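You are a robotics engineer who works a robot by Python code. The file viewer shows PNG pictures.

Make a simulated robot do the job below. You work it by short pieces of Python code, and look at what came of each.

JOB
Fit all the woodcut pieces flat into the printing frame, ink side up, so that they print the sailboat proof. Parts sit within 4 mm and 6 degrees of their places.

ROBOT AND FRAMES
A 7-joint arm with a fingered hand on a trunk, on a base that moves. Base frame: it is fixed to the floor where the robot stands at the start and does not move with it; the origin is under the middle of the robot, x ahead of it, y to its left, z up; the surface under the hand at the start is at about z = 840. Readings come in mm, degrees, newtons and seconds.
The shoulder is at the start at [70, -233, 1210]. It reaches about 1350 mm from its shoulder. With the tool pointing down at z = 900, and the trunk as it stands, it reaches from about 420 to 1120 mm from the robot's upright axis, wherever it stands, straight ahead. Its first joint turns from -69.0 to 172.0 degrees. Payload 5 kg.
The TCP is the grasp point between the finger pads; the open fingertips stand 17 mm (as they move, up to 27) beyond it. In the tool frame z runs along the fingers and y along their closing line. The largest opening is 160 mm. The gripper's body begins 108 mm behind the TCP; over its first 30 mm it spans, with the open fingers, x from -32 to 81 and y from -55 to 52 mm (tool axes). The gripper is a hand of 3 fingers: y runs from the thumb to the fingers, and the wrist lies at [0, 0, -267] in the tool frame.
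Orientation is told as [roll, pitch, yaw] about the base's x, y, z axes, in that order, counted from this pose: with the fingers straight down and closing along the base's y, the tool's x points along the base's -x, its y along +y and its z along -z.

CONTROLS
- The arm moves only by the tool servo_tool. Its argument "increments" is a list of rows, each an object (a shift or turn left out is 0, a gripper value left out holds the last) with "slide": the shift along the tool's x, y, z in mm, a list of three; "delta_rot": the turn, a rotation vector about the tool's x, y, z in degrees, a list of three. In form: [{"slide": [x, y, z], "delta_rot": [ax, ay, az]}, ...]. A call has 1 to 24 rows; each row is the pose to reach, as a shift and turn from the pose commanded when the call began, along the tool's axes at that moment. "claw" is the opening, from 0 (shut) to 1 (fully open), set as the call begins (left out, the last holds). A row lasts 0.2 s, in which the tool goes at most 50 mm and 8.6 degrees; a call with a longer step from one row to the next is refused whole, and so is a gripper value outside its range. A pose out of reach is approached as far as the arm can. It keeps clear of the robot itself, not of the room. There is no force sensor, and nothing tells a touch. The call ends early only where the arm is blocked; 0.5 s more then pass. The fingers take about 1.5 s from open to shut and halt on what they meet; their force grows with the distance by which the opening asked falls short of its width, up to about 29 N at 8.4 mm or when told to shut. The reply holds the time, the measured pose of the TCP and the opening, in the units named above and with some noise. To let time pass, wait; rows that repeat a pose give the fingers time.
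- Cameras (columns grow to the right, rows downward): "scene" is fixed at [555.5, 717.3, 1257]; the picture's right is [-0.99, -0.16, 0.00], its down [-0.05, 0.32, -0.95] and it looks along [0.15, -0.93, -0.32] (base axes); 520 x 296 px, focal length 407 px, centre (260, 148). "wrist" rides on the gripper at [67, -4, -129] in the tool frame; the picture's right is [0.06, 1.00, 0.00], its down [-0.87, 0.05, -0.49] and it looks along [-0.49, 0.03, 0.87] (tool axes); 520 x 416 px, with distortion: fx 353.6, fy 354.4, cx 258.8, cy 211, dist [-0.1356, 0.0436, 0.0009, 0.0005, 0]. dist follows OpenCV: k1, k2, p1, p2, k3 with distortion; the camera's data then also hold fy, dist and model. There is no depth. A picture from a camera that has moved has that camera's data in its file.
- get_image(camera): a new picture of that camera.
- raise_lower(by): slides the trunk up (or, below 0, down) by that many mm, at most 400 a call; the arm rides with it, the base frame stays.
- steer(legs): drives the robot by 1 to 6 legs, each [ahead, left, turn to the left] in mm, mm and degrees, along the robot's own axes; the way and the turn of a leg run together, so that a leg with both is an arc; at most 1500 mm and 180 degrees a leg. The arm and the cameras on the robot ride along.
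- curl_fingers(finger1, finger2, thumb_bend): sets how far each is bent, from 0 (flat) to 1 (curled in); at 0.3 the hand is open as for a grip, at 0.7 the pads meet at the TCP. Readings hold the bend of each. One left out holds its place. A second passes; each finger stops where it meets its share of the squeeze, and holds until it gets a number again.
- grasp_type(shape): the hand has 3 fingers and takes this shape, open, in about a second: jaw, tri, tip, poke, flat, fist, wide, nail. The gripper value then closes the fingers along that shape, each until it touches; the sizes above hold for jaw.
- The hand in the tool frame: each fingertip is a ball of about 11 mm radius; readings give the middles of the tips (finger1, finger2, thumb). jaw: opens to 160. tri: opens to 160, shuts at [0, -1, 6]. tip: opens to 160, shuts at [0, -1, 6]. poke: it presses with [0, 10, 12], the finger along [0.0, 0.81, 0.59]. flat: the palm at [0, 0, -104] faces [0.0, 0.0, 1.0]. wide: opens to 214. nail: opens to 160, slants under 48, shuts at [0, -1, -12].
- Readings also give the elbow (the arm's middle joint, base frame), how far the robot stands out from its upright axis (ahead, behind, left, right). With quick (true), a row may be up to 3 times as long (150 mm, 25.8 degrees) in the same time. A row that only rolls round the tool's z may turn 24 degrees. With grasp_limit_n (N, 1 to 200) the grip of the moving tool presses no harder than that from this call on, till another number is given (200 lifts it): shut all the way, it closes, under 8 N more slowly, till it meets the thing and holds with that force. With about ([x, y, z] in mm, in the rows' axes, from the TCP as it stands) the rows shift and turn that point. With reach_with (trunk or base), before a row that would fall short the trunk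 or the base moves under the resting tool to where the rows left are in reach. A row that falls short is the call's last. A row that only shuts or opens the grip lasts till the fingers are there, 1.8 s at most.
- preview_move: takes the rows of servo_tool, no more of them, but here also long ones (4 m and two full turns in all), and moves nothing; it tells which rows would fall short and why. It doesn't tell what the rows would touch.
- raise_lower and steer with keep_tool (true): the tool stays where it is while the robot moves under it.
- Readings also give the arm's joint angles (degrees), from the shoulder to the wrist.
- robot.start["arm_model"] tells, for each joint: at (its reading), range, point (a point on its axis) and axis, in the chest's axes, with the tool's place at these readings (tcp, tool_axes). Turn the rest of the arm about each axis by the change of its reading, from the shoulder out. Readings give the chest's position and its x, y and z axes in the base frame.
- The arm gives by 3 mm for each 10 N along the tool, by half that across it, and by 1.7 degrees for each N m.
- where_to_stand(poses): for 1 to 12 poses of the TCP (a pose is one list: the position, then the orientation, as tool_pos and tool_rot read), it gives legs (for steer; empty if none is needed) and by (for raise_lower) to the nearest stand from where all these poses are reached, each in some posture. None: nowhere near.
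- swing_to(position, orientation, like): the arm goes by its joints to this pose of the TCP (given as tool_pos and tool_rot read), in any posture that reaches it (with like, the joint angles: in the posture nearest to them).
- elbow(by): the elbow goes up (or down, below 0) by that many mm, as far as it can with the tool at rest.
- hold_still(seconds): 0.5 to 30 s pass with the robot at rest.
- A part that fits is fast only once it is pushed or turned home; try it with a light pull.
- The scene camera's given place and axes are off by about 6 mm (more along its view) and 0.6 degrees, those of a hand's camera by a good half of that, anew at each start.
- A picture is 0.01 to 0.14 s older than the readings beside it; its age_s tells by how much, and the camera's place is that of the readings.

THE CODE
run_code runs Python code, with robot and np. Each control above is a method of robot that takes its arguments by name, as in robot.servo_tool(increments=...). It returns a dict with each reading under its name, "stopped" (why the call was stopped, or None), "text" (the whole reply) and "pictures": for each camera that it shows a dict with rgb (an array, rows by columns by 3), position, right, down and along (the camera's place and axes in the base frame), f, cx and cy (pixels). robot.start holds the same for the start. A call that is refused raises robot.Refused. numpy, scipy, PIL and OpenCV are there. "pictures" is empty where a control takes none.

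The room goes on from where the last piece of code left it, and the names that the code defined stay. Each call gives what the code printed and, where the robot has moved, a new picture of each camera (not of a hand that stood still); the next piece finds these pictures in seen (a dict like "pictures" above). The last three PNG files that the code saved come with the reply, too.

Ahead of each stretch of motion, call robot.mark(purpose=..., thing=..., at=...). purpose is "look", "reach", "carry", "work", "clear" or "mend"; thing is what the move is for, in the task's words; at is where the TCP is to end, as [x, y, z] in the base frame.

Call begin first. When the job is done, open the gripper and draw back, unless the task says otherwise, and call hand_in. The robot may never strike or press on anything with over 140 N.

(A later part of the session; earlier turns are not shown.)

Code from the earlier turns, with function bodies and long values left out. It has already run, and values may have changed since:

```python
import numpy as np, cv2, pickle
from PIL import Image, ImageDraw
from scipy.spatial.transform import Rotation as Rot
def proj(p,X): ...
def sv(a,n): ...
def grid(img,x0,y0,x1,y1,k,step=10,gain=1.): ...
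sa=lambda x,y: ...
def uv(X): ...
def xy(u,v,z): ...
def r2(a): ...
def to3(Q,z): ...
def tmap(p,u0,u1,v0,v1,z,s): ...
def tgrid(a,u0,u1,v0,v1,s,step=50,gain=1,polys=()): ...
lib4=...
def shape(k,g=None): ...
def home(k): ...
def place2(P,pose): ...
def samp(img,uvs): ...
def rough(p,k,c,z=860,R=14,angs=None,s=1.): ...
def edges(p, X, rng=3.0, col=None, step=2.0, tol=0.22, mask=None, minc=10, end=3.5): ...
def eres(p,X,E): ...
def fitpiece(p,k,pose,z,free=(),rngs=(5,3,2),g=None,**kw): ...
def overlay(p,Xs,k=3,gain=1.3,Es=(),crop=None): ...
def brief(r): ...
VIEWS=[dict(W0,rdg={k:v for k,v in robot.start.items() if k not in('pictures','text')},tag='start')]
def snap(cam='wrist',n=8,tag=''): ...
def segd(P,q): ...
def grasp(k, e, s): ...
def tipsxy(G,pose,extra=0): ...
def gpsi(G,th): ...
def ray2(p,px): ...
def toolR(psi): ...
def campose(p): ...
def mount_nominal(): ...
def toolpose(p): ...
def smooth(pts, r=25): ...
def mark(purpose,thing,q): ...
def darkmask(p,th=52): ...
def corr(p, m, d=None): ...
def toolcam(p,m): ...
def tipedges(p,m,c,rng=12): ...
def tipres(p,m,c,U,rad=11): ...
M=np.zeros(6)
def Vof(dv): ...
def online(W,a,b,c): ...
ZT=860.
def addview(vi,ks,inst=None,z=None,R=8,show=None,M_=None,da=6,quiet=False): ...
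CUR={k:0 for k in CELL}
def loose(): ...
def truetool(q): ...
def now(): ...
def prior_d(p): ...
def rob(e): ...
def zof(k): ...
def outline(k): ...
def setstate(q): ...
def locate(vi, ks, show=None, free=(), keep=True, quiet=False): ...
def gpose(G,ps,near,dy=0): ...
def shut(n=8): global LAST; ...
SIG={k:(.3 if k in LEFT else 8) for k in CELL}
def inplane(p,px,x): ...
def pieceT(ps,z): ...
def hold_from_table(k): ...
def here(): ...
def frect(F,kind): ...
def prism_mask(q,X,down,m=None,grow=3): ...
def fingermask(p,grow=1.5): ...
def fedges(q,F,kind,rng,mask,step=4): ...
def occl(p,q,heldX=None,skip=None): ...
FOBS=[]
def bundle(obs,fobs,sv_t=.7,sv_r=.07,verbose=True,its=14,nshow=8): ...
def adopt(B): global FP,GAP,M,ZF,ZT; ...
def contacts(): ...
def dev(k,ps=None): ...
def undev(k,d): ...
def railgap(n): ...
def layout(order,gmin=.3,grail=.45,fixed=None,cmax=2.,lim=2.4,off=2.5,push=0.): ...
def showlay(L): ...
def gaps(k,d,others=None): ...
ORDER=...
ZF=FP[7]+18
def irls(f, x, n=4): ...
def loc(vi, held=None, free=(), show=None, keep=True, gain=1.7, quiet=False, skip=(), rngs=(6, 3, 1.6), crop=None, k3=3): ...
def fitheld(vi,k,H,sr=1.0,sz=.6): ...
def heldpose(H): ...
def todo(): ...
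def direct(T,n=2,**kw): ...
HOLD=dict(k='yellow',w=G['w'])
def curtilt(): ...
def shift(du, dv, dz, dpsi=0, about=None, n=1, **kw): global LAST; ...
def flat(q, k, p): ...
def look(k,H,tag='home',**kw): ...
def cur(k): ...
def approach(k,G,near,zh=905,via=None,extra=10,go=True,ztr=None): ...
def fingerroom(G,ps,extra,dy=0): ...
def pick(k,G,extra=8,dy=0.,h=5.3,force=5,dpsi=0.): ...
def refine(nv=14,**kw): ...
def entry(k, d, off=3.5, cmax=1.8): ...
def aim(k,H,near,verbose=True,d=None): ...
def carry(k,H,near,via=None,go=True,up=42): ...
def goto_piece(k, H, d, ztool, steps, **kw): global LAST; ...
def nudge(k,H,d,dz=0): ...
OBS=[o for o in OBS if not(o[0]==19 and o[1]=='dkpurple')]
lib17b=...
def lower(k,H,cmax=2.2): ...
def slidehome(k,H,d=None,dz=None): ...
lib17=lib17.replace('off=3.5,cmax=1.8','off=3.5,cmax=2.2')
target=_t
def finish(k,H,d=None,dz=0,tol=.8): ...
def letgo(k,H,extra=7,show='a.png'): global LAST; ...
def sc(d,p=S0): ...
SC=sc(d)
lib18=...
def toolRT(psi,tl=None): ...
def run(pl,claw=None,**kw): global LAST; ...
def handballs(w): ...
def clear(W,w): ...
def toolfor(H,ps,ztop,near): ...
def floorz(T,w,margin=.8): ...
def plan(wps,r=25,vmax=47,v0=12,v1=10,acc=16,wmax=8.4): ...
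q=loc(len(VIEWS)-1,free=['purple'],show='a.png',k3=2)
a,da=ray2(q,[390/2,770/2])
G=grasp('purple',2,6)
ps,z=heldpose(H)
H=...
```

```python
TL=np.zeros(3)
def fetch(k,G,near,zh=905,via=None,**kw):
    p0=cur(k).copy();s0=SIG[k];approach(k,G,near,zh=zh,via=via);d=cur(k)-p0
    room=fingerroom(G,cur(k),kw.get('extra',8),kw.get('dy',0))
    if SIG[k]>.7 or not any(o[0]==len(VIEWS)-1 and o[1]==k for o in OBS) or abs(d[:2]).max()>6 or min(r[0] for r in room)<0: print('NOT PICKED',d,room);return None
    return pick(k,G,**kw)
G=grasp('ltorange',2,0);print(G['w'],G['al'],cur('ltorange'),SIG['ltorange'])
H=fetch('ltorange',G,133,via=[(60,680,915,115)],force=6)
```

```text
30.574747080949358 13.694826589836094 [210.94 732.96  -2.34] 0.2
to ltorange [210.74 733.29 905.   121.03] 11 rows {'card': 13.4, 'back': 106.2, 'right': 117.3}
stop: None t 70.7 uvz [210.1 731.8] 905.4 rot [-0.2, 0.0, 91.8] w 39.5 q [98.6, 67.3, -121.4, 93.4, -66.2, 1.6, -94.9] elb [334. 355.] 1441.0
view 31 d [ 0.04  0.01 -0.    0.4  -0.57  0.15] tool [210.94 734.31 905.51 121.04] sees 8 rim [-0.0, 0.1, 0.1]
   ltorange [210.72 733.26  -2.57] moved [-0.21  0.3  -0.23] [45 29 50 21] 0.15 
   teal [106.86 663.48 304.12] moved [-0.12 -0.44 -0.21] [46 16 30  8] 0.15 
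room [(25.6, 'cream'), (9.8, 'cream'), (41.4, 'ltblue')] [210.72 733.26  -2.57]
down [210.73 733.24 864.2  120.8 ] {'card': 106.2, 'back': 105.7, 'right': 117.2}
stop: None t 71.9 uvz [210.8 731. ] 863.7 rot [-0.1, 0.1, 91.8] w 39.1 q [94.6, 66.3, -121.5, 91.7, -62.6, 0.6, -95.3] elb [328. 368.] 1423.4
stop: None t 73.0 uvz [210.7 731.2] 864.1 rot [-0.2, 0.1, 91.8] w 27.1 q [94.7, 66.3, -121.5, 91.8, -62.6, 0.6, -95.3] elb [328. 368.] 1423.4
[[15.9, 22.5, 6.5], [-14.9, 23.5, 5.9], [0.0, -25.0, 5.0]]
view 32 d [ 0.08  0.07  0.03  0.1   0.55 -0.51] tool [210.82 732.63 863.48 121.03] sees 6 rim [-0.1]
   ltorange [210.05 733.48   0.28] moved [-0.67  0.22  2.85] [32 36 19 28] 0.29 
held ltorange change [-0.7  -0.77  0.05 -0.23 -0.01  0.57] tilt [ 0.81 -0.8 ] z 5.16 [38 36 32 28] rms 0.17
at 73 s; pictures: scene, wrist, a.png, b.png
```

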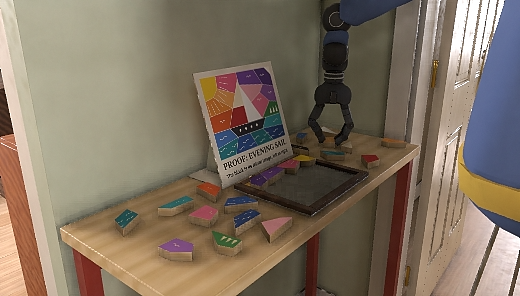

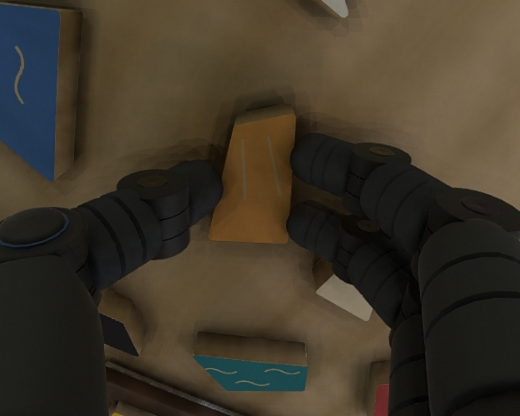

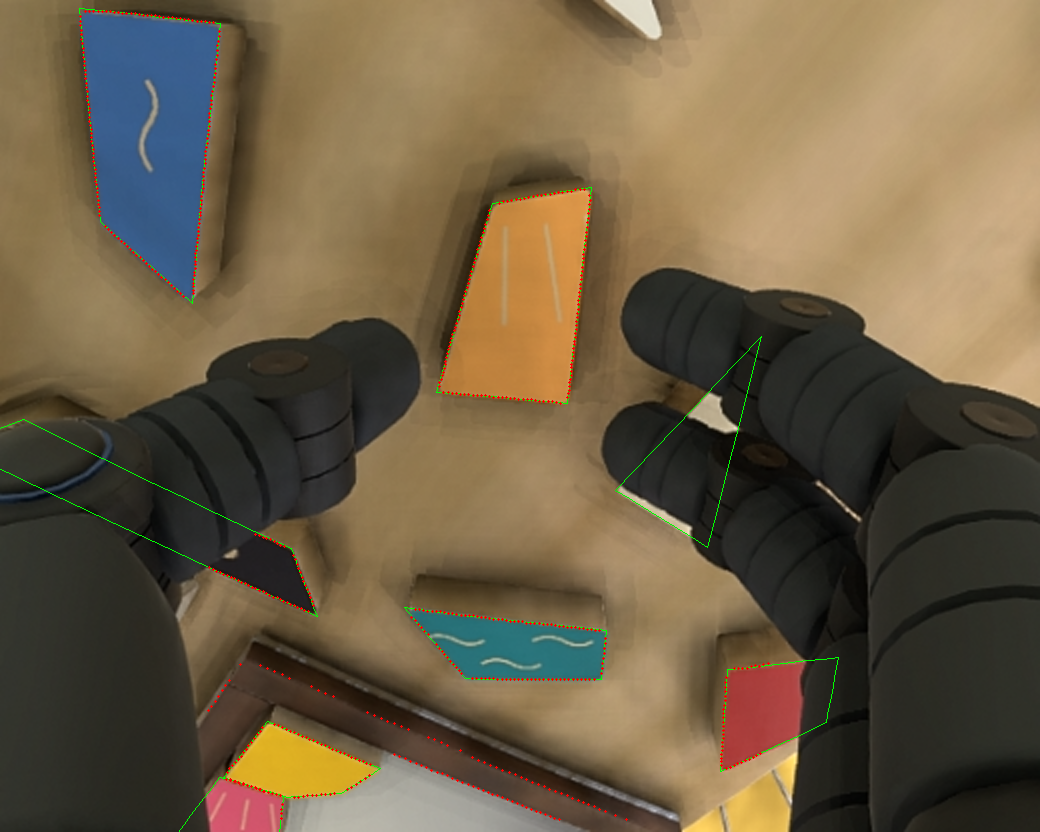

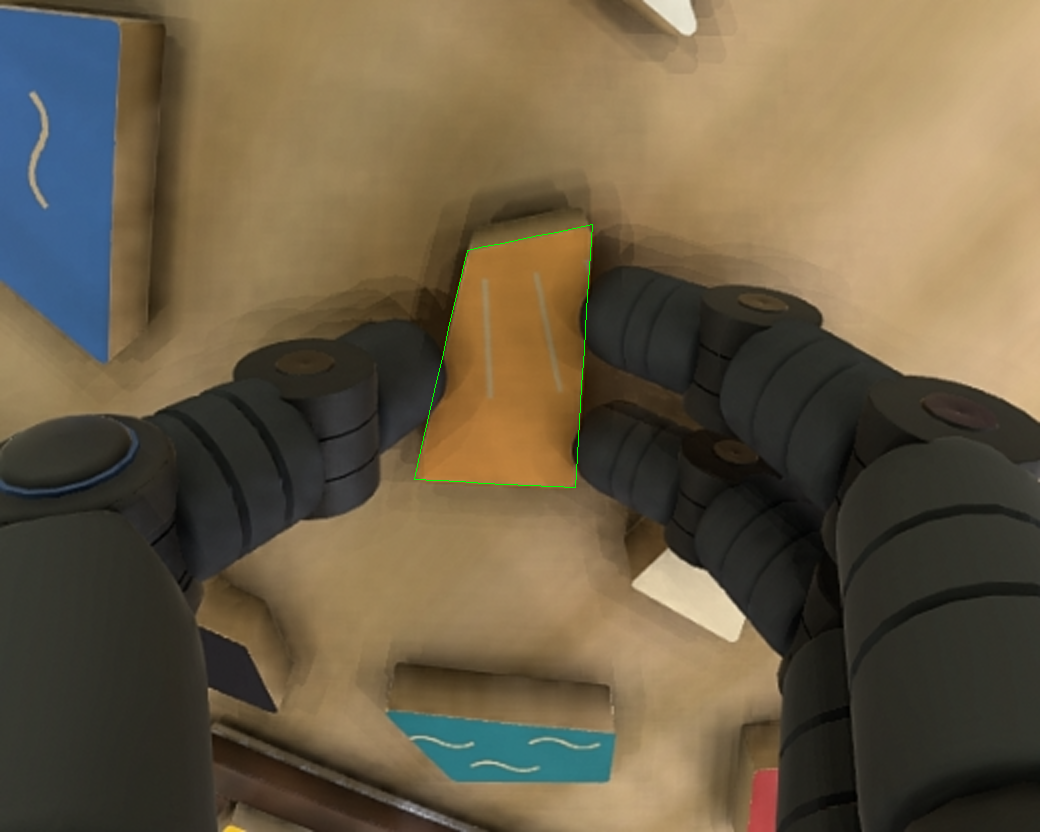

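```python
def bring(k,H,near,via=None,**kw):
    H0=H;H=carry(k,H,near,via=via,**kw)
    if np.linalg.norm(H[1]-H0[1])>1.6 or np.degrees(np.arccos(min(1,H[0][:,2]@H0[0][:,2])))>3: print('SLIPPED');return H
    return lower(k,H)
H=bring('ltorange',H,124)
```

```text
aim ltorange final [ 0.94  0.76 -0.  ] entry [ 0.31 -2.74 -0.  ] room 2.2 drop 13.1 z 883.3
carry [-37.73 668.63 894.19 120.67] 10 rows {'card': 34.5, 'back': 108.4, 'right': 117.3} at place {'card': 54.6, 'back': 169.0, 'right': 364.9}
stop: None t 75.5 uvz [-38.5 665.5] 893.2 rot [0.1, 0.1, 91.2] w 26.9 q [92.6, 56.9, -116.9, 114.3, -66.9, -9.0, -64.5] elb [280. 445.] 1430.2
held ltorange change [ 0.36 -0.09 -0.32 -0.26  0.71  0.3 ] tilt [ 0.89 -0.45] z 5.46 [45 36 30 28] rms 0.16
view 33 d [-0.07 -0.09  0.02  0.86 -1.04  0.86] tool [-37.53 668.74 894.03 120.44] sees 5 rim [0.3, -0.8, -0.4, 0.1, 0.0, 0.3, 0.0]
   yellow [  3.4  699.63  -0.26] moved [ 0.42 -0.06 -0.02] [42 28 24 28 37] 0.11 
   pinkray [-55.36 704.2    0.15] moved [ 0.89  0.03 -0.11] [53  0  0 14 28] 0.11 
   dkpurple [-190.83  700.78    0.61] moved [0.05 0.07 0.01] [ 0  0  2 14 10] 0.74 WEAK
piece [ 0.65 -3.31  0.1 ] above 23.54 {'pinkray': [3.8, 3.62], 'yellow': [2.59, 2.68]} rpy [ 0.01  0.18 91.24]
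aim ltorange final [ 0.94  0.76 -0.  ] entry [ 0.67 -2.74 -0.  ] room 2.2 drop 12.8 z 883.3
stop: None t 76.6 uvz [-37.  667.6] 883.5 rot [0.1, 0.0, 91.2] w 26.9 q [91.6, 56.6, -117.0, 113.6, -66.1, -9.5, -65.1] elb [277. 444.] 1423.9
held ltorange change [ 0.2  -0.72  0.06  0.12  0.01  0.14] tilt [ 1.61 -0.24] z 5.6 [46 36 30 28] rms 0.22
view 34 d [-0.06 -0.08  0.03  0.37  0.17 -0.06] tool [-37.57 669.6  883.29 120.47] sees 5 rim [0.3, -0.6, -0.5, 0.1, 0.3, 0.3, 0.1]
piece [ 0.55 -2.45  0.06] above 12.66 {'pinkray': [2.92, 2.72], 'yellow': [2.12, 2.2]} rpy [ 0.01  0.06 91.27]
   z over plan -0.04
at 77 s; pictures: scene, wrist, a.png
```

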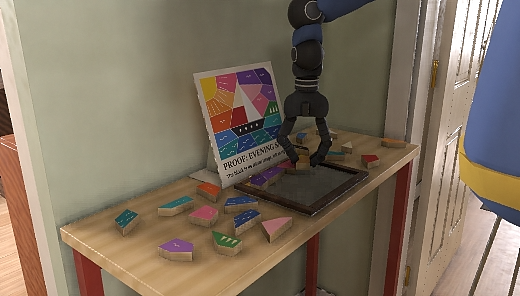

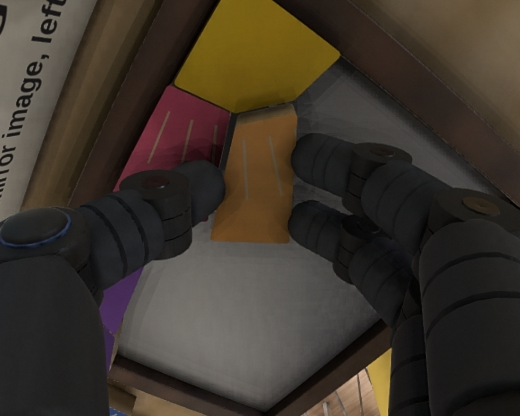

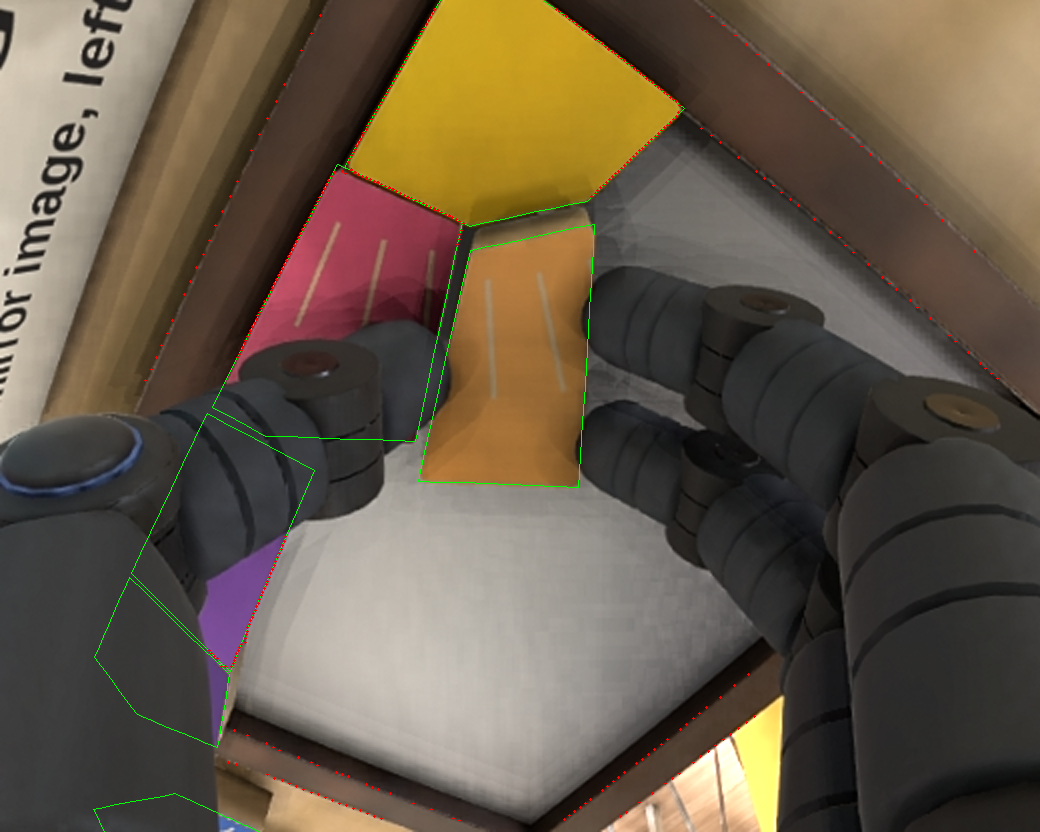

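```python
old="            out.append([i,ts[j],*(q[j]+s_*n[j]),*n[j],con])"
new='''            lum=c.sum(1);k1=int(round((s_-ss[0])*4));a0,a1=max(k1-11,4),min(k1+8,len(ss)-5);kd=a0+lum[a0:a1].argmin()
            if a0<kd<a1-1:
                b0=max(kd-12,0);li=np.median(lum[b0:max(kd-6,b0+1)]);lo=lum[kd:kd+11].max()
                if lum[kd]<.84*min(li,lo) and np.linalg.norm(f(c[b0:max(kd-6,b0+1)].mean(0))-f(col))<tol*1.3:
                    h=(li+lum[kd])/2;z=kd
                    while z>b0 and lum[z]<h: z-=1
                    if lum[z]>=h: s_=ss[z]+.25*(lum[z]-h)/(lum[z]-lum[z+1])+.1
'''+old
lib4b=lib4[lib4.index('def edges'):lib4.index('def eres')].replace(old,new);exec(lib4b);open('lib4b.py','w').write(lib4b)
# take the placed pieces' edges anew in the views that show joints
drop=lambda o:o[0]>=18 and o[2]>=100
OBS=[o for o in OBS if not(o[0]>=33)];FOBS=[o for o in FOBS if o[0]<33]
CUR['pinkray']=100;SIG['pinkray']=.4
X=np.c_[shape('ltorange'),np.zeros(4)]@H[0].T+H[1]
q=loc(34,held=('ltorange',X),show='a.png',k3=4,crop=(130,0,380,260))
print({j:dev(j).round(1).tolist() for j in ORDER if CUR[j]>=100},CUR)
ps,z=heldpose(H);print(dev('ltorange',ps),gaps('ltorange',dev('ltorange',ps)))
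```

```text
view 34 d [-0.02 -0.07  0.03  0.37  0.02 -0.25] tool [-37.52 669.62 883.15 120.46] sees 5 rim [0.2, -0.6, -0.4, 0.1, 0.3, 0.2, 0.0]
{'yellow': [1.4, -1.2, -0.0], 'pinkray': [1.1, 0.3, 0.3], 'dkpurple': [-0.5, -0.0, 0.7], 'purple': [0.2, 0.5, -0.0]} {'yellow': 101, 'pinkray': 100, 'purple': 100, 'dkpurple': 100, 'ltorange': 1, 'dkorange': 0, 'cream': 0, 'white': 0, 'ltpink': 0, 'ltpurple': 0, 'pink': 1, 'green': 0, 'redorange': 0, 'red': 0, 'hull': 0, 'ltteal': 0, 'ltblue': 0, 'teal': 0, 'blue': 0, 'dkteal': 0, 'navy': 0}
[ 0.59 -2.44  0.05] {'pinkray': [3.21, 2.98], 'yellow': [2.13, 2.15]}
at 77 s; pictures: a.png
```

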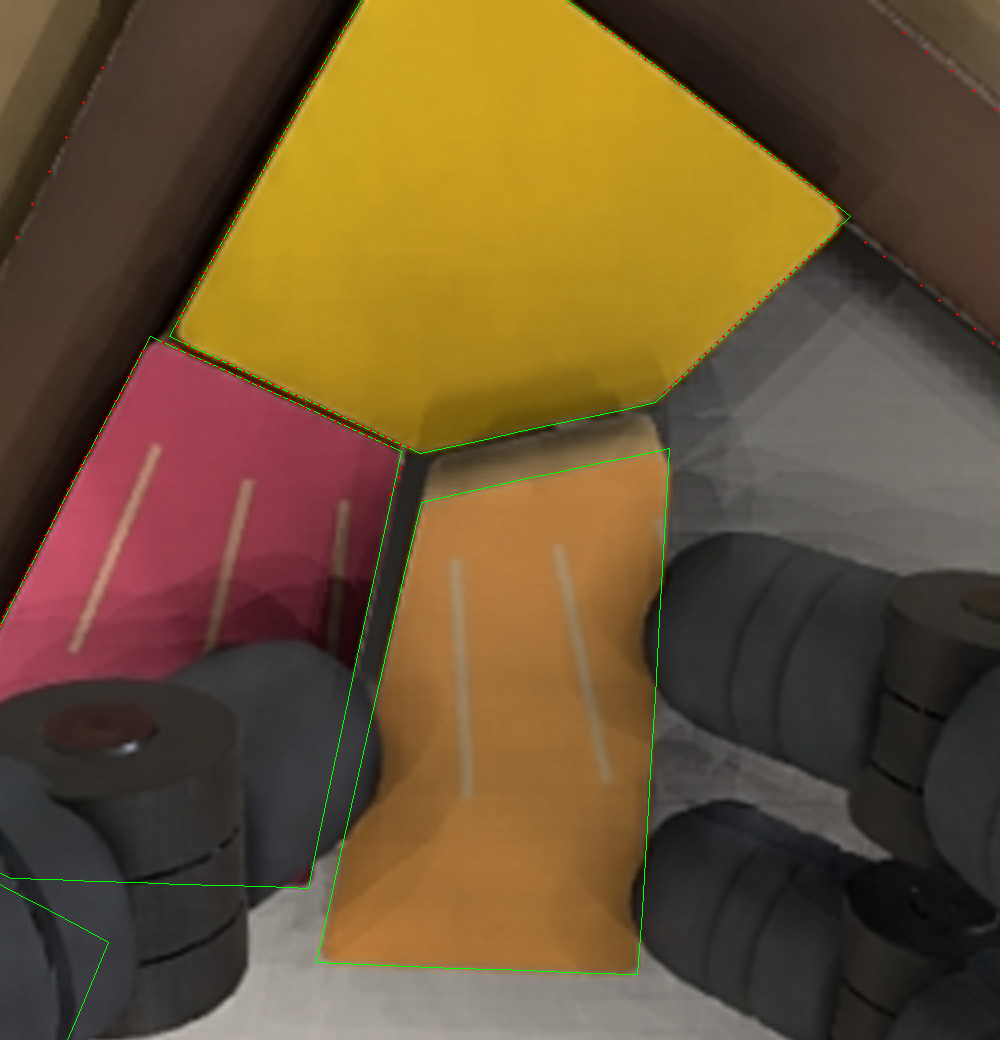

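```python
H=finish('ltorange',H,[1.15,.8,0])
```

```text
stop: None t 77.3 uvz [-38.3 670.2] 882.5 rot [0.1, 0.0, 91.2] w 26.9 q [91.5, 56.4, -116.9, 113.2, -66.1, -9.3, -65.3] elb [276. 449.] 1427.0
held ltorange change [ 0.   -0.13  0.02  0.08 -0.03 -0.1 ] tilt [ 1.74 -0.24] z 5.5 [45 36 30 28] rms 0.23
view 35 d [-0.   -0.09 -0.    0.41 -0.14  0.37] tool [-37.24 672.57 882.86 120.44] sees 5 rim [0.2, -0.6, -0.6, 0.1, 0.3, 0.2, -0.0]
   yellow [  3.54 700.45  -0.13] moved [0.02 0.81 0.01] [47 28  0 30 43] 0.11 
piece [0.89 0.57 0.01] above 12.33 {'pinkray': [0.46, 0.19], 'yellow': [0.36, 0.36]} rpy [ 0.02  0.03 91.24]
view 36 d [-0.01 -0.09 -0.    0.43 -0.15  0.4 ] tool [-37.21 672.7  882.97 120.44] sees 6 rim [0.3, -0.5, -0.5, 0.1, 0.4, 0.1, -0.0]
   dkpurple [-190.91  700.75    0.65] moved [-0.02  0.04  0.06] [ 0  0  3 14 12] 0.67 WEAK
   ltorange [-36.92 669.59   0.12] moved [ 1.24 -2.88  0.24] [51 33 47 25] 0.27 
SET ltorange dev [ 2.14 -2.31  0.25] let go at [0.89 0.57 0.01] level {'tilt': [0.2, -0.3], 'dz': -0.1, 'sd': [0.8, 0.5, 0.4], 'rms': 0.19} {'pinkray': [3.5, 3.57], 'yellow': [1.55, 1.65]}
{'yellow': [1.4, -0.3, -0.0], 'pinkray': [1.2, 0.3, 0.2], 'dkpurple': [-0.5, -0.0, 0.7], 'purple': [0.2, 0.5, -0.1], 'ltorange': [2.1, -2.3, 0.3]}
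at 78 s; pictures: scene, wrist, a.png
```

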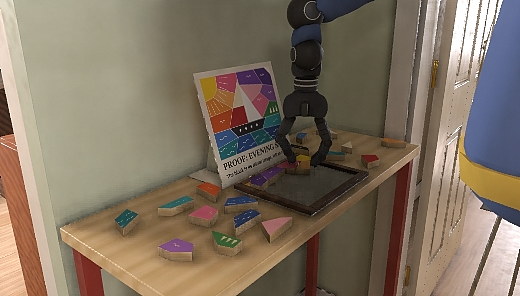

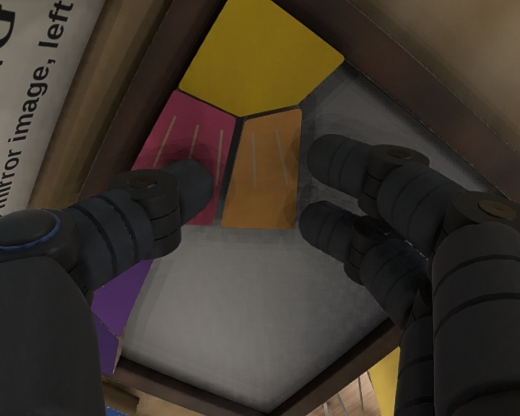

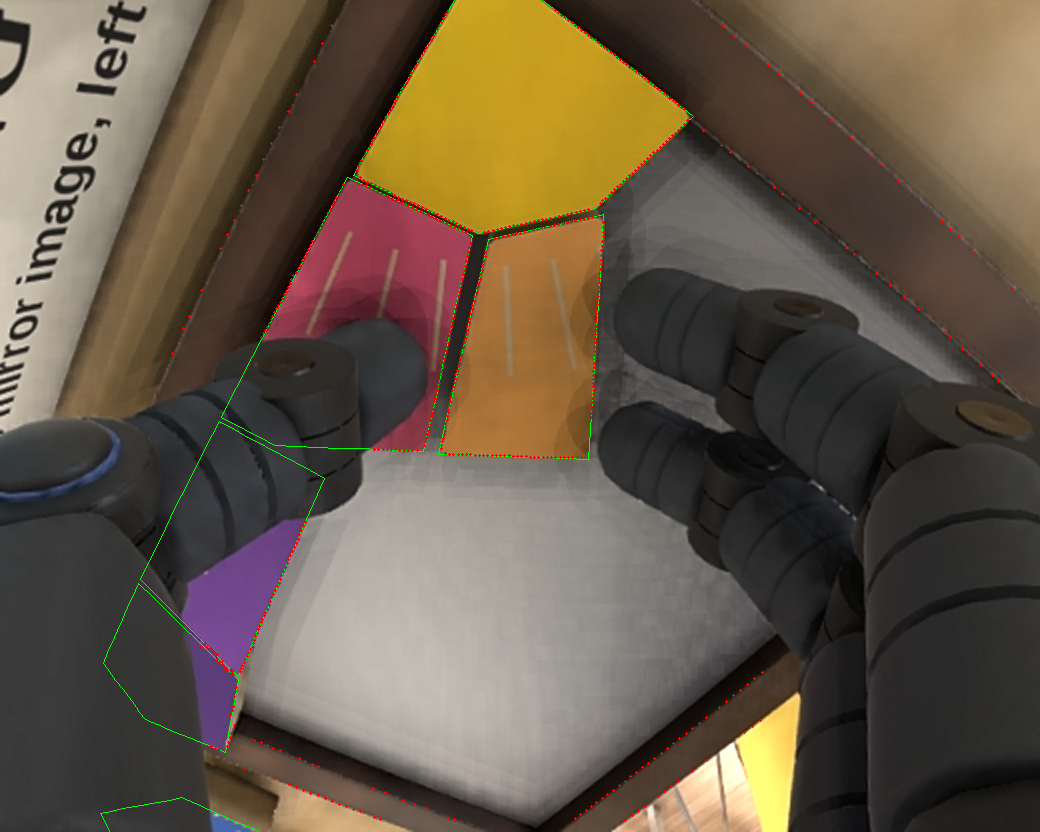

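```python
p=VIEWS[19];q=corr(p,M,p['d'])
grid(p['rgb'],0,0,200,220,6,20,2.2).save('a.png')
for nm,sp,wp in(('casing far edge',sa(650,350),[230/2,322/2]),('casing near edge',sa(765,350),[70/2,127/2]),('jamb',sa(822,350),[60/2,77/2])):
    a,da=ray2(SC,sp);b,db=ray2(q,wp);t=np.linalg.solve(np.c_[da,-db],b-a);print(nm,a+t[0]*da)
print(cur('dkorange'))
for s in(5,7,9,11):
    g=grasp('dkorange',2,s);c,psi=gpose(g,cur('dkorange'),170);print(s,round(g['w'],1),round(g['al']),round(g['m']),round(g['vd']),c,psi,clear(np.r_[c,ZT+5,psi],g['w']+7))
```

```text
casing far edge [393.13 630.67]
casing near edge [412.15 564.42]
jamb [441.16 538.6 ]
[324.57 576.22  95.13]
5 35.7 6 9 4 [321.33 581.19] 180.59968633482958 {'card': 269.2, 'back': 234.1, 'right': 12.0}
7 35.5 6 7 6 [321.41 583.19] 180.59968633482958 {'card': 268.0, 'back': 232.1, 'right': 12.0}
9 35.3 6 5 8 [321.5  585.19] 180.59968633482958 {'card': 266.7, 'back': 230.1, 'right': 11.9}
11 35.1 6 3 10 [321.58 587.19] 180.59968633482958 {'card': 265.5, 'back': 228.1, 'right': 11.9}
at 78 s; pictures: a.png
```

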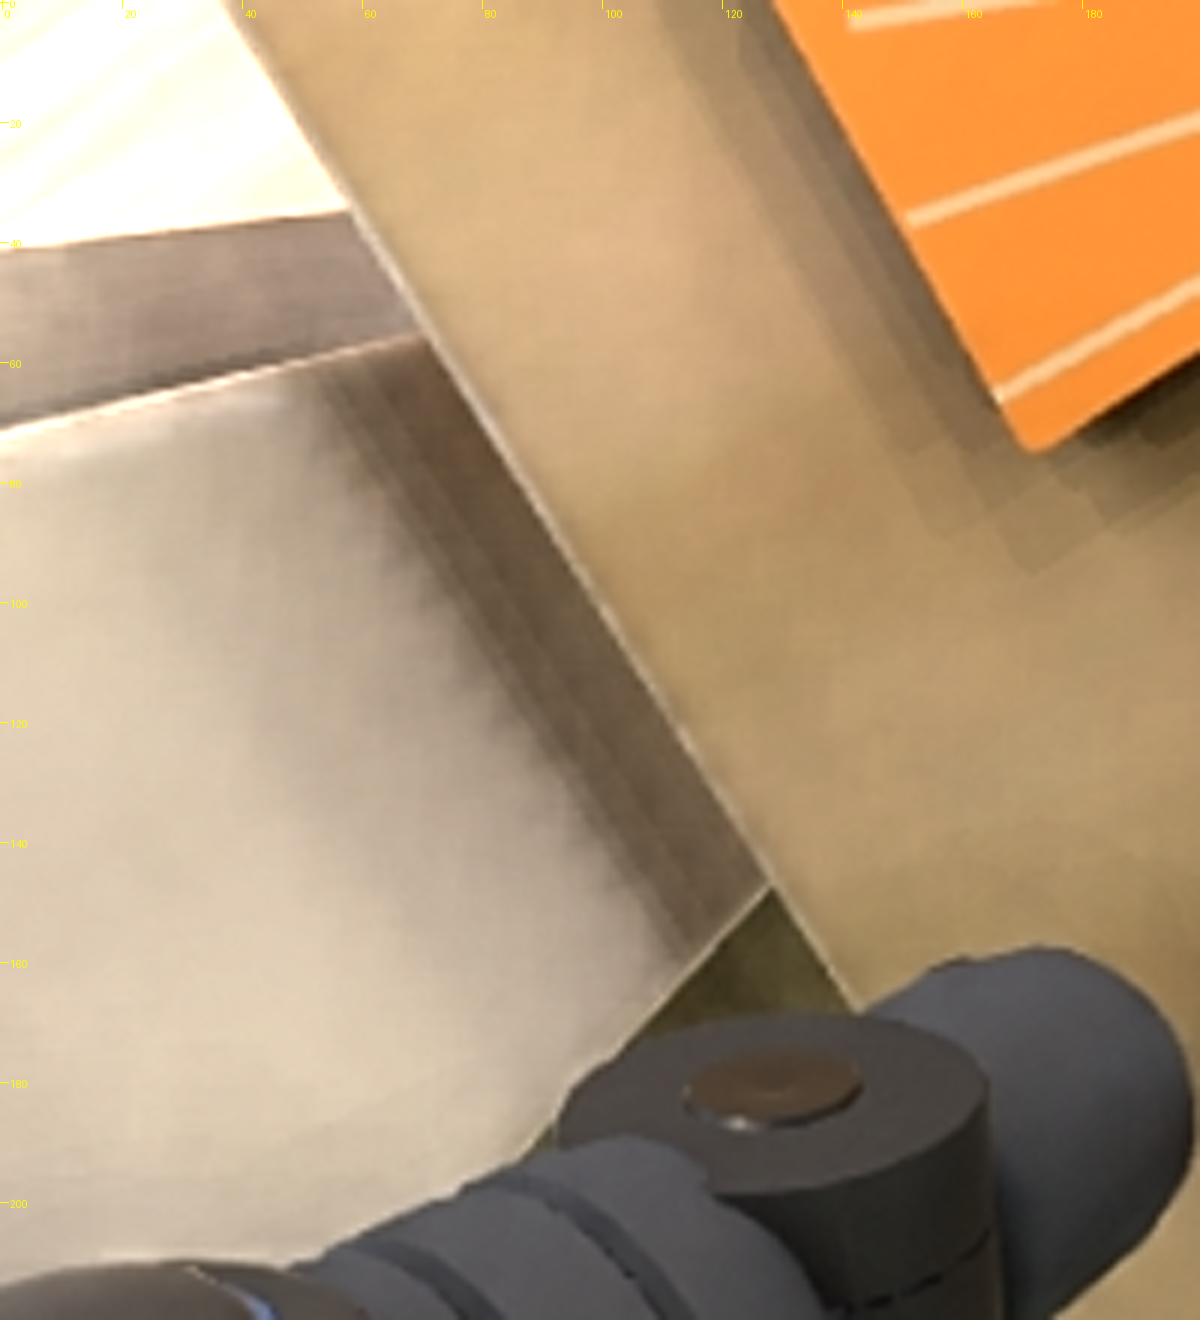

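```python
def vline(q,u,v): return proj(q,np.array([xy(u,v,z) for z in np.linspace(500,1000,30)]))
ims=[]
for vi,box in((12,(0,0,100,220)),(20,(0,30,100,250)),(19,(0,0,100,220))):
    p=VIEWS[vi];q=corr(p,M,p['d']);im=grid(p['rgb'],*box,5,20,2.5);d=ImageDraw.Draw(im);print(vi,uv(q['position']))
    a,da=ray2(corr(VIEWS[19],M,VIEWS[19]['d']),[35,63.5])
    for u,col in((395,'red'),(405,'lime'),(415,'cyan')):
        U=vline(q,*(a+da*(u-a[0])/da[0]));U=U[U[:,0]>-5000];d.line([tuple((x-box[:2]+.5)*5-.5) for x in U],fill=col)
    ims.append(np.array(im))
sv(np.hstack(ims),'a.png')
```

```text
12 [247.72 511.62]
20 [277.85 602.11]
19 [290.11 599.4 ]
at 78 s; pictures: a.png
```

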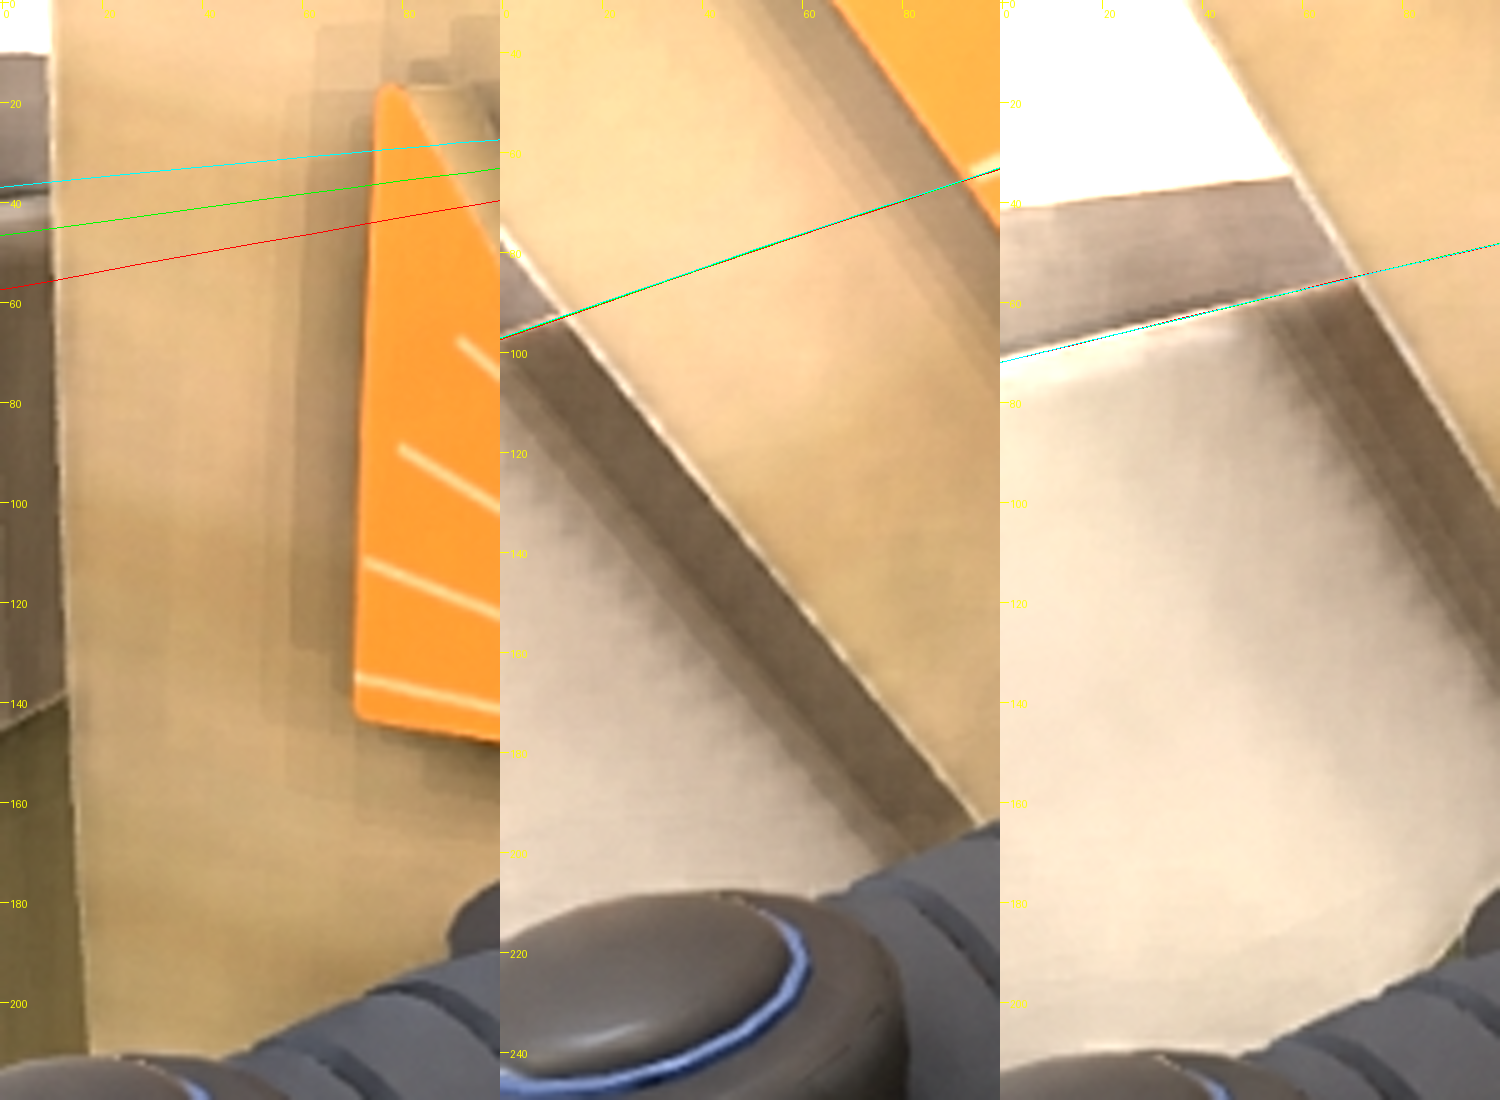

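```python
WALLU=405.
def preview(Ts):
    R,t,psi=now();rows=[dict(slide=[float(x) for x in R.T@(xy(*a[:3])-t)],delta_rot=[float(x) for x in Rot.from_matrix(R.T@toolRT(a[3])).as_rotvec(degrees=True)]) for a in Ts]
    r=robot.preview_move(increments=rows)['text'];print(r[:600]);return 'every row is in reach' in r
G=grasp('dkorange',2,7);c,psi=gpose(G,cur('dkorange'),170)
ok=preview([np.r_[here()[:2],915,120],np.r_[c,905,psi],np.r_[c,864,psi]])
if ok: H=fetch('dkorange',G,180,force=6,extra=7,dy=-.5)
```

```text
every row is in reach
fingertips at the last pose, as now bent (base frame): [[350.0, -597.0, 859.0], [324.0, -582.0, 859.0], [365.0, -538.0, 859.0]]
to dkorange [321.41 583.19 905.   180.6 ] 12 rows {'card': 55.4, 'back': 167.0, 'right': 8.4}
stop: None t 81.1 uvz [321.2 581.6] 907.3 rot [-0.2, -0.2, 151.5] w 44.9 q [95.8, 85.6, -117.0, 99.8, -69.0, -3.2, -166.7] elb [387. 190.] 1430.2
view 37 d [-0.   -0.    0.    0.01 -0.01  0.03] tool [321.38 582.55 906.77 180.65] sees 1 rim []
   dkorange [324.45 575.66  95.09] moved [-0.12 -0.55 -0.04] [20 41 55 30] 0.12 
room [(124.8, 'cream'), (144.2, 'cream'), (92.1, 'cream')] [324.45 575.66  95.09]
down [321.19 582.63 864.2  180.55] {'card': 268.2, 'back': 232.7, 'right': 9.0}
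stop: None t 82.6 uvz [320.1 582.1] 862.7 rot [0.2, 0.1, 151.4] w 43.2 q [91.5, 83.8, -118.3, 98.1, -63.5, -4.1, -166.7] elb [385. 203.] 1421.9
stop: None t 83.7 uvz [320.1 582.3] 862.7 rot [0.2, 0.1, 151.4] w 32.4 q [91.5, 83.8, -118.3, 98.1, -63.4, -4.1, -166.7] elb [385. 203.] 1421.9
[[15.2, 26.2, 5.4], [-15.7, 26.3, 5.7], [-0.1, -28.0, 3.9]]
view 38 d [-0.01  0.    0.   -0.01 -0.   -0.22] tool [320.84 583.48 862.96 180.61] sees 1 rim []
   dkorange [323.81 576.23  95.59] moved [-0.64  0.57  0.5 ] [10 52 32 36] 0.15 
held dkorange change [ 0.72 -0.09  0.05  0.01  0.04  0.01] tilt [0.14 0.95] z 4.08 [12 52 40 39] rms 0.14
at 84 s; pictures: scene, wrist, a.png, b.png
```

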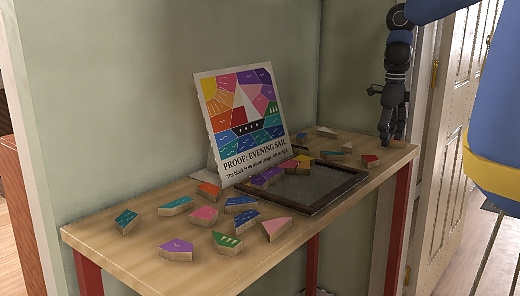

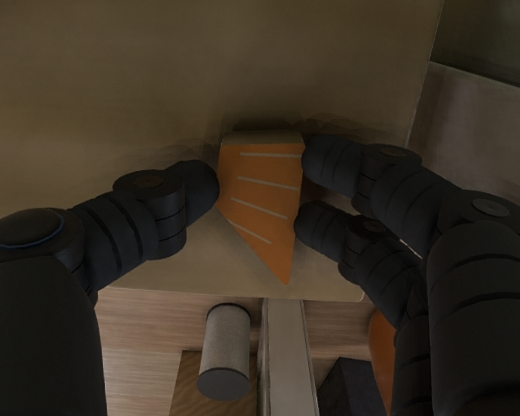

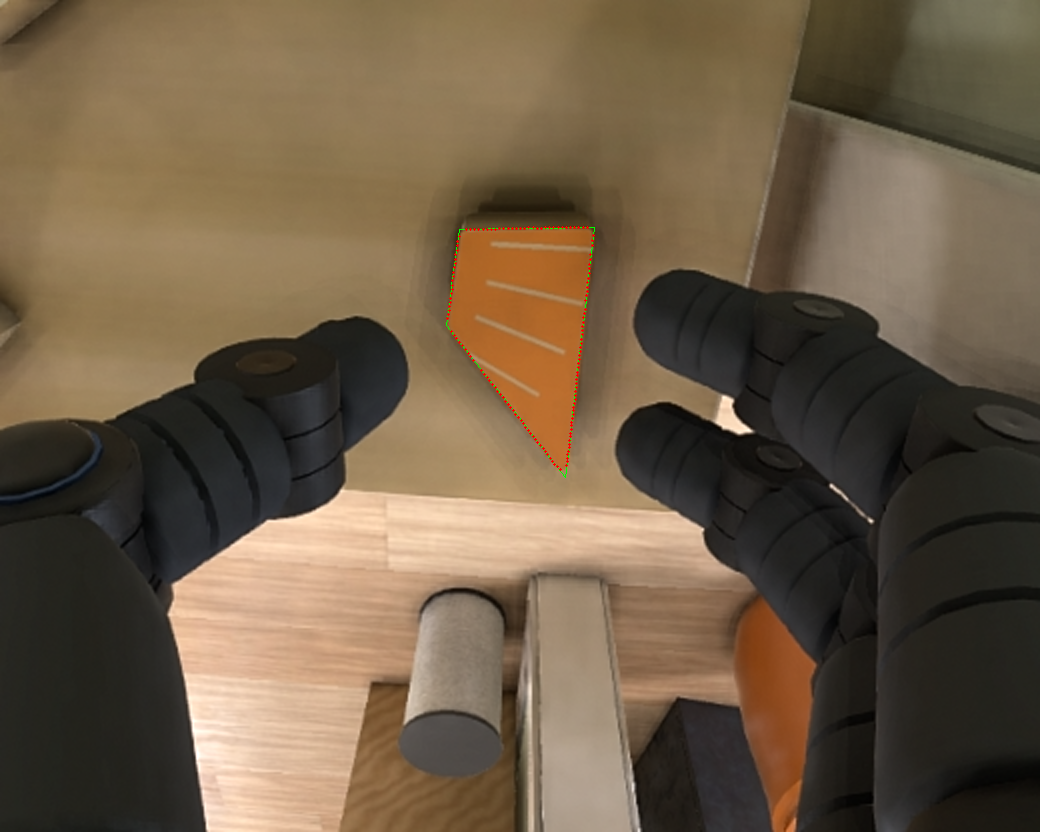

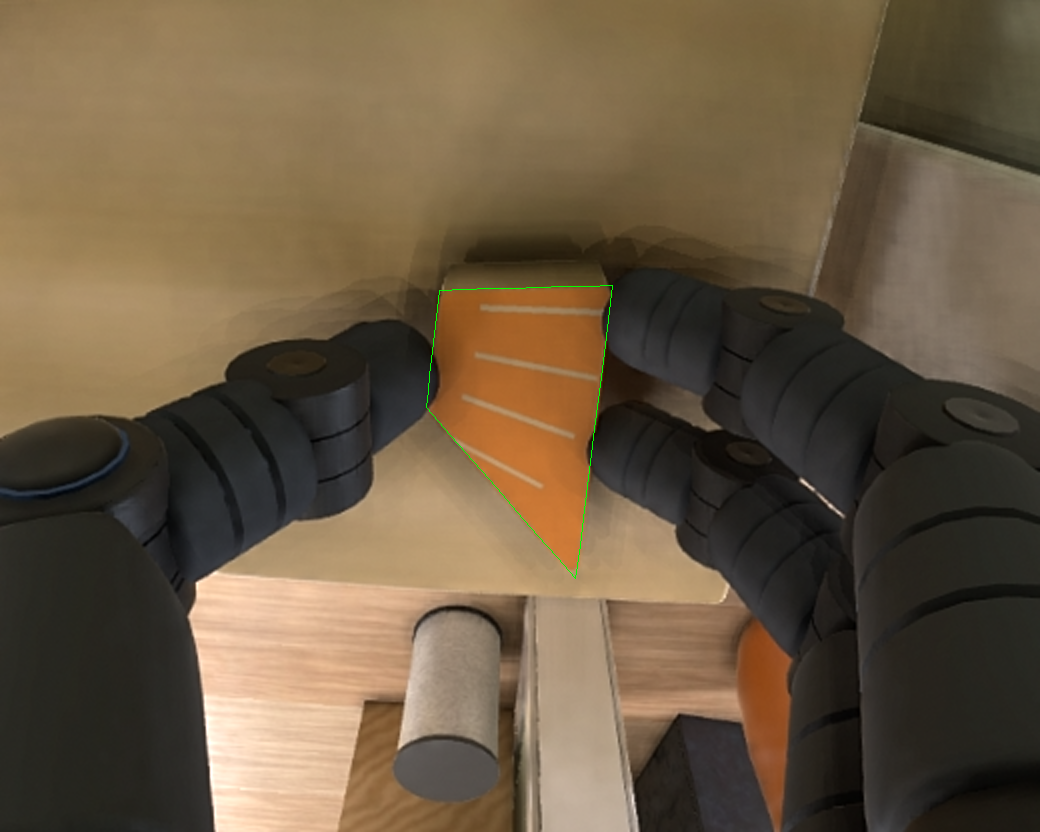

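```python
lib17=lib17.replace('off=3.5,cmax=2.2','off=7.,cmax=2.0');_t=target;exec(lib17);exec(lib17b);target=_t;exec(lib18)
H=bring('dkorange',H,85,via=[(250,600,910,168)])
```

```text
aim dkorange final [ 0.58  1.16 -0.  ] entry [-1.12 -5.84  0.25] room 1.93 drop 14.2 z 883.3
carry [  1.46 651.9  893.11  85.18] 16 rows {'card': 69.2, 'back': 180.6, 'right': 10.9} at place {'card': 58.3, 'back': 172.4, 'right': 309.7}
stop: None t 87.3 uvz [  2.  651.7] 892.3 rot [0.1, 0.0, 56.1] w 31.9 q [88.0, 62.1, -111.5, 114.4, -69.1, -10.6, -34.2] elb [306. 404.] 1414.3
held dkorange change [ 0.2   0.28 -0.21 -0.26 -0.15  0.43] tilt [-0.14  1.15] z 4.5 [15 50 39 39] rms 0.11
view 39 d [ 0.03 -0.06 -0.06  0.97  0.47  0.45] tool [  1.44 653.38 892.77  85.26] sees 5 rim [0.1, 0.1, 0.1, -0.2, 0.6, -0.7]
   yellow [  2.98 700.56  -0.17] moved [-0.57  0.05 -0.03] [21  0  0  8 49] 0.17 
piece [-1.35 -4.17  0.54] above 23.23 {'yellow': [4.71, 4.95], 'ltorange': [0.47, 0.71], 'rail[1, 0]': [2.07, 2.37]} rpy [ 0.04  0.   56.06]
aim dkorange final [ 0.58  1.16 -0.  ] entry [-1.2  -5.84  0.3 ] room 1.99 drop 13.8 z 883.3
stop: None t 88.5 uvz [  1.6 650.1] 883.7 rot [0.1, 0.0, 55.6] w 31.9 q [87.1, 62.0, -111.6, 114.0, -68.4, -11.1, -34.1] elb [308. 406.] 1407.6
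held dkorange change [ 0.3  -0.09  0.   -0.05  0.    0.01] tilt [-0.05  1.45] z 4.52 [15 50 40 39] rms 0.13
view 40 d [ 0.05 -0.05  0.    0.27  0.25  0.23] tool [  1.58 651.5  883.45  84.83] sees 5 rim [-0.0, -0.2, -0.2, 0.7, -0.7]
   dkpurple [-190.56  700.91    0.46] moved [ 0.22  0.02 -0.05] [10  0  0  2 27] 0.62 WEAK
piece [-1.28 -5.94  0.11] above 13.91 {'yellow': [6.71, 6.77], 'ltorange': [2.19, 1.99], 'rail[1, 0]': [2.13, 2.19]} rpy [ 0.04 -0.04 55.63]
   z over plan 0.11
at 89 s; pictures: scene, wrist, a.png
```

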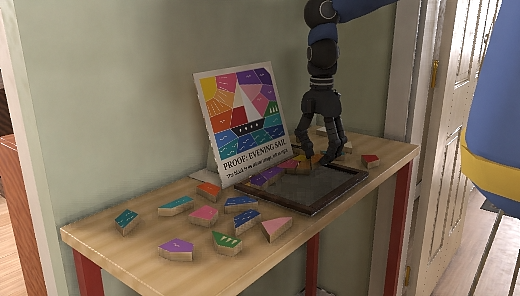

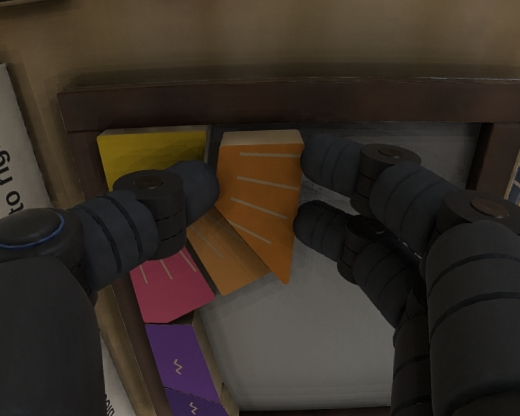

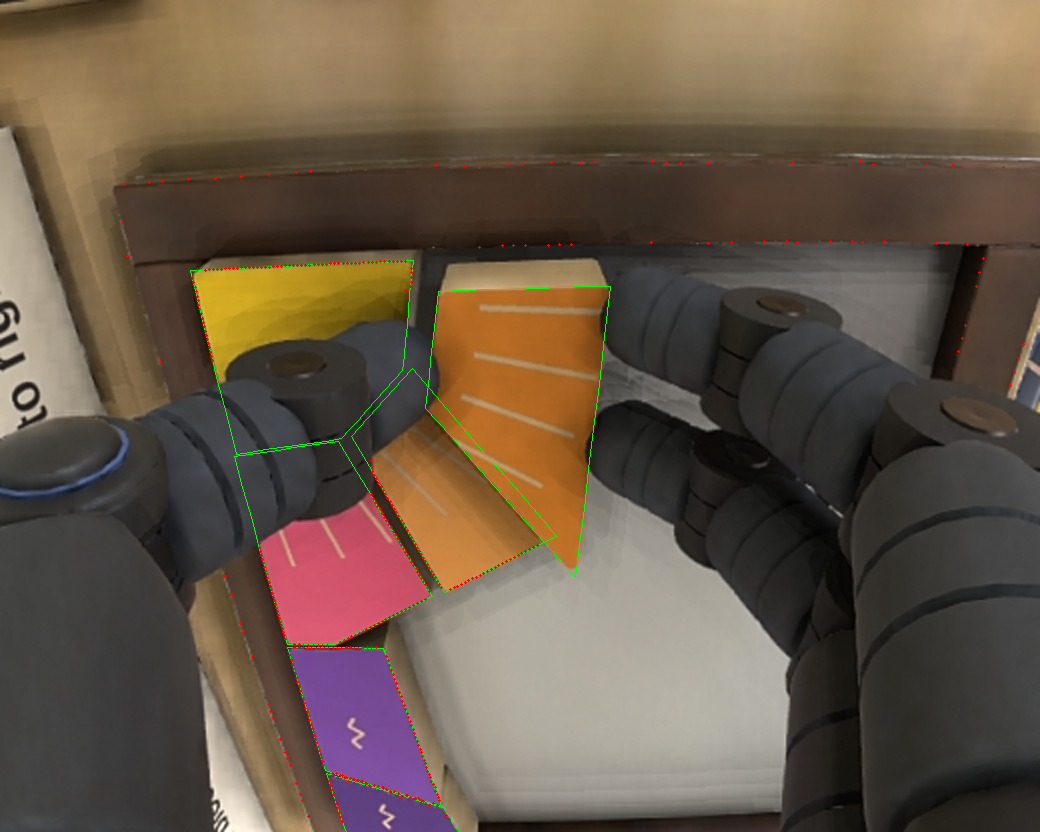

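```python
lib19=r'''
def slidehome(k,H,d=None,dz=0,back=.5):
    if d is not None: HOLD['d']=np.asarray(d,float)
    d=HOLD['d'];ps,_=heldpose(H);L=np.linalg.norm((d-dev(k,ps))[:2]);n=max(2,int(np.ceil(L/2.)))
    steps=[(1-(1-(i+1)/n)**1.4,1) for i in range(n)]+([(1,1),(1-back/L,1)] if back else [])
    goto_piece(k,H,d,here()[2]+dz,steps)
    for j in {o for a,o,p,n in contacts() if a==k and o and CUR[o]>=100}: SIG[j]=.9
    H,ps,z,g=look(k,H,'home',show='a.png',k3=2,rngs=(9,4,1.6));HOLD['H']=H
    print({j:dev(j).round(1).tolist() for j in ORDER if CUR[j]>=100});return H,g
'''
exec(lib19)
H,g=slidehome('dkorange',H,[.3,1.0,0])
```

```text
stop: None t 90.0 uvz [  2.5 655.9] 883.2 rot [0.1, -0.1, 55.6] w 31.9 q [87.0, 61.7, -111.4, 113.1, -68.3, -10.7, -34.7] elb [306. 406.] 1405.5
held dkorange change [ 0.1   0.11 -0.07  0.    0.01  0.04] tilt [-0.15  1.54] z 4.56 [14 48 39 39] rms 0.11
view 41 d [ 0.03 -0.05  0.02  0.88 -0.44 -0.05] tool [  2.66 658.16 882.79  84.83] sees 5 rim [-0.3, 0.4, -0.5]
   dkpurple [-190.64  700.96    0.49] moved [ 0.15  0.07 -0.03] [ 9  0  0  2 26] 0.92 WEAK
   ltorange [-38.04 671.71   0.06] moved [-0.82  2.07 -0.11] [40 21  0  0] 0.15 WEAK
piece [-0.22  0.75  0.18] above 13.22 {'yellow': [-0.0, 0.13], 'ltorange': [-0.7, -0.72], 'rail[1, 0]': [1.05, 1.15]} rpy [ 0.02 -0.15 55.63]
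{'yellow': [0.6, 0.0, -0.1], 'pinkray': [0.6, 0.6, 0.1], 'dkpurple': [-0.4, 0.1, 0.7], 'purple': [0.0, 0.8, -0.1], 'ltorange': [1.0, -0.2, 0.2]}
at 90 s; pictures: scene, wrist, a.png
```

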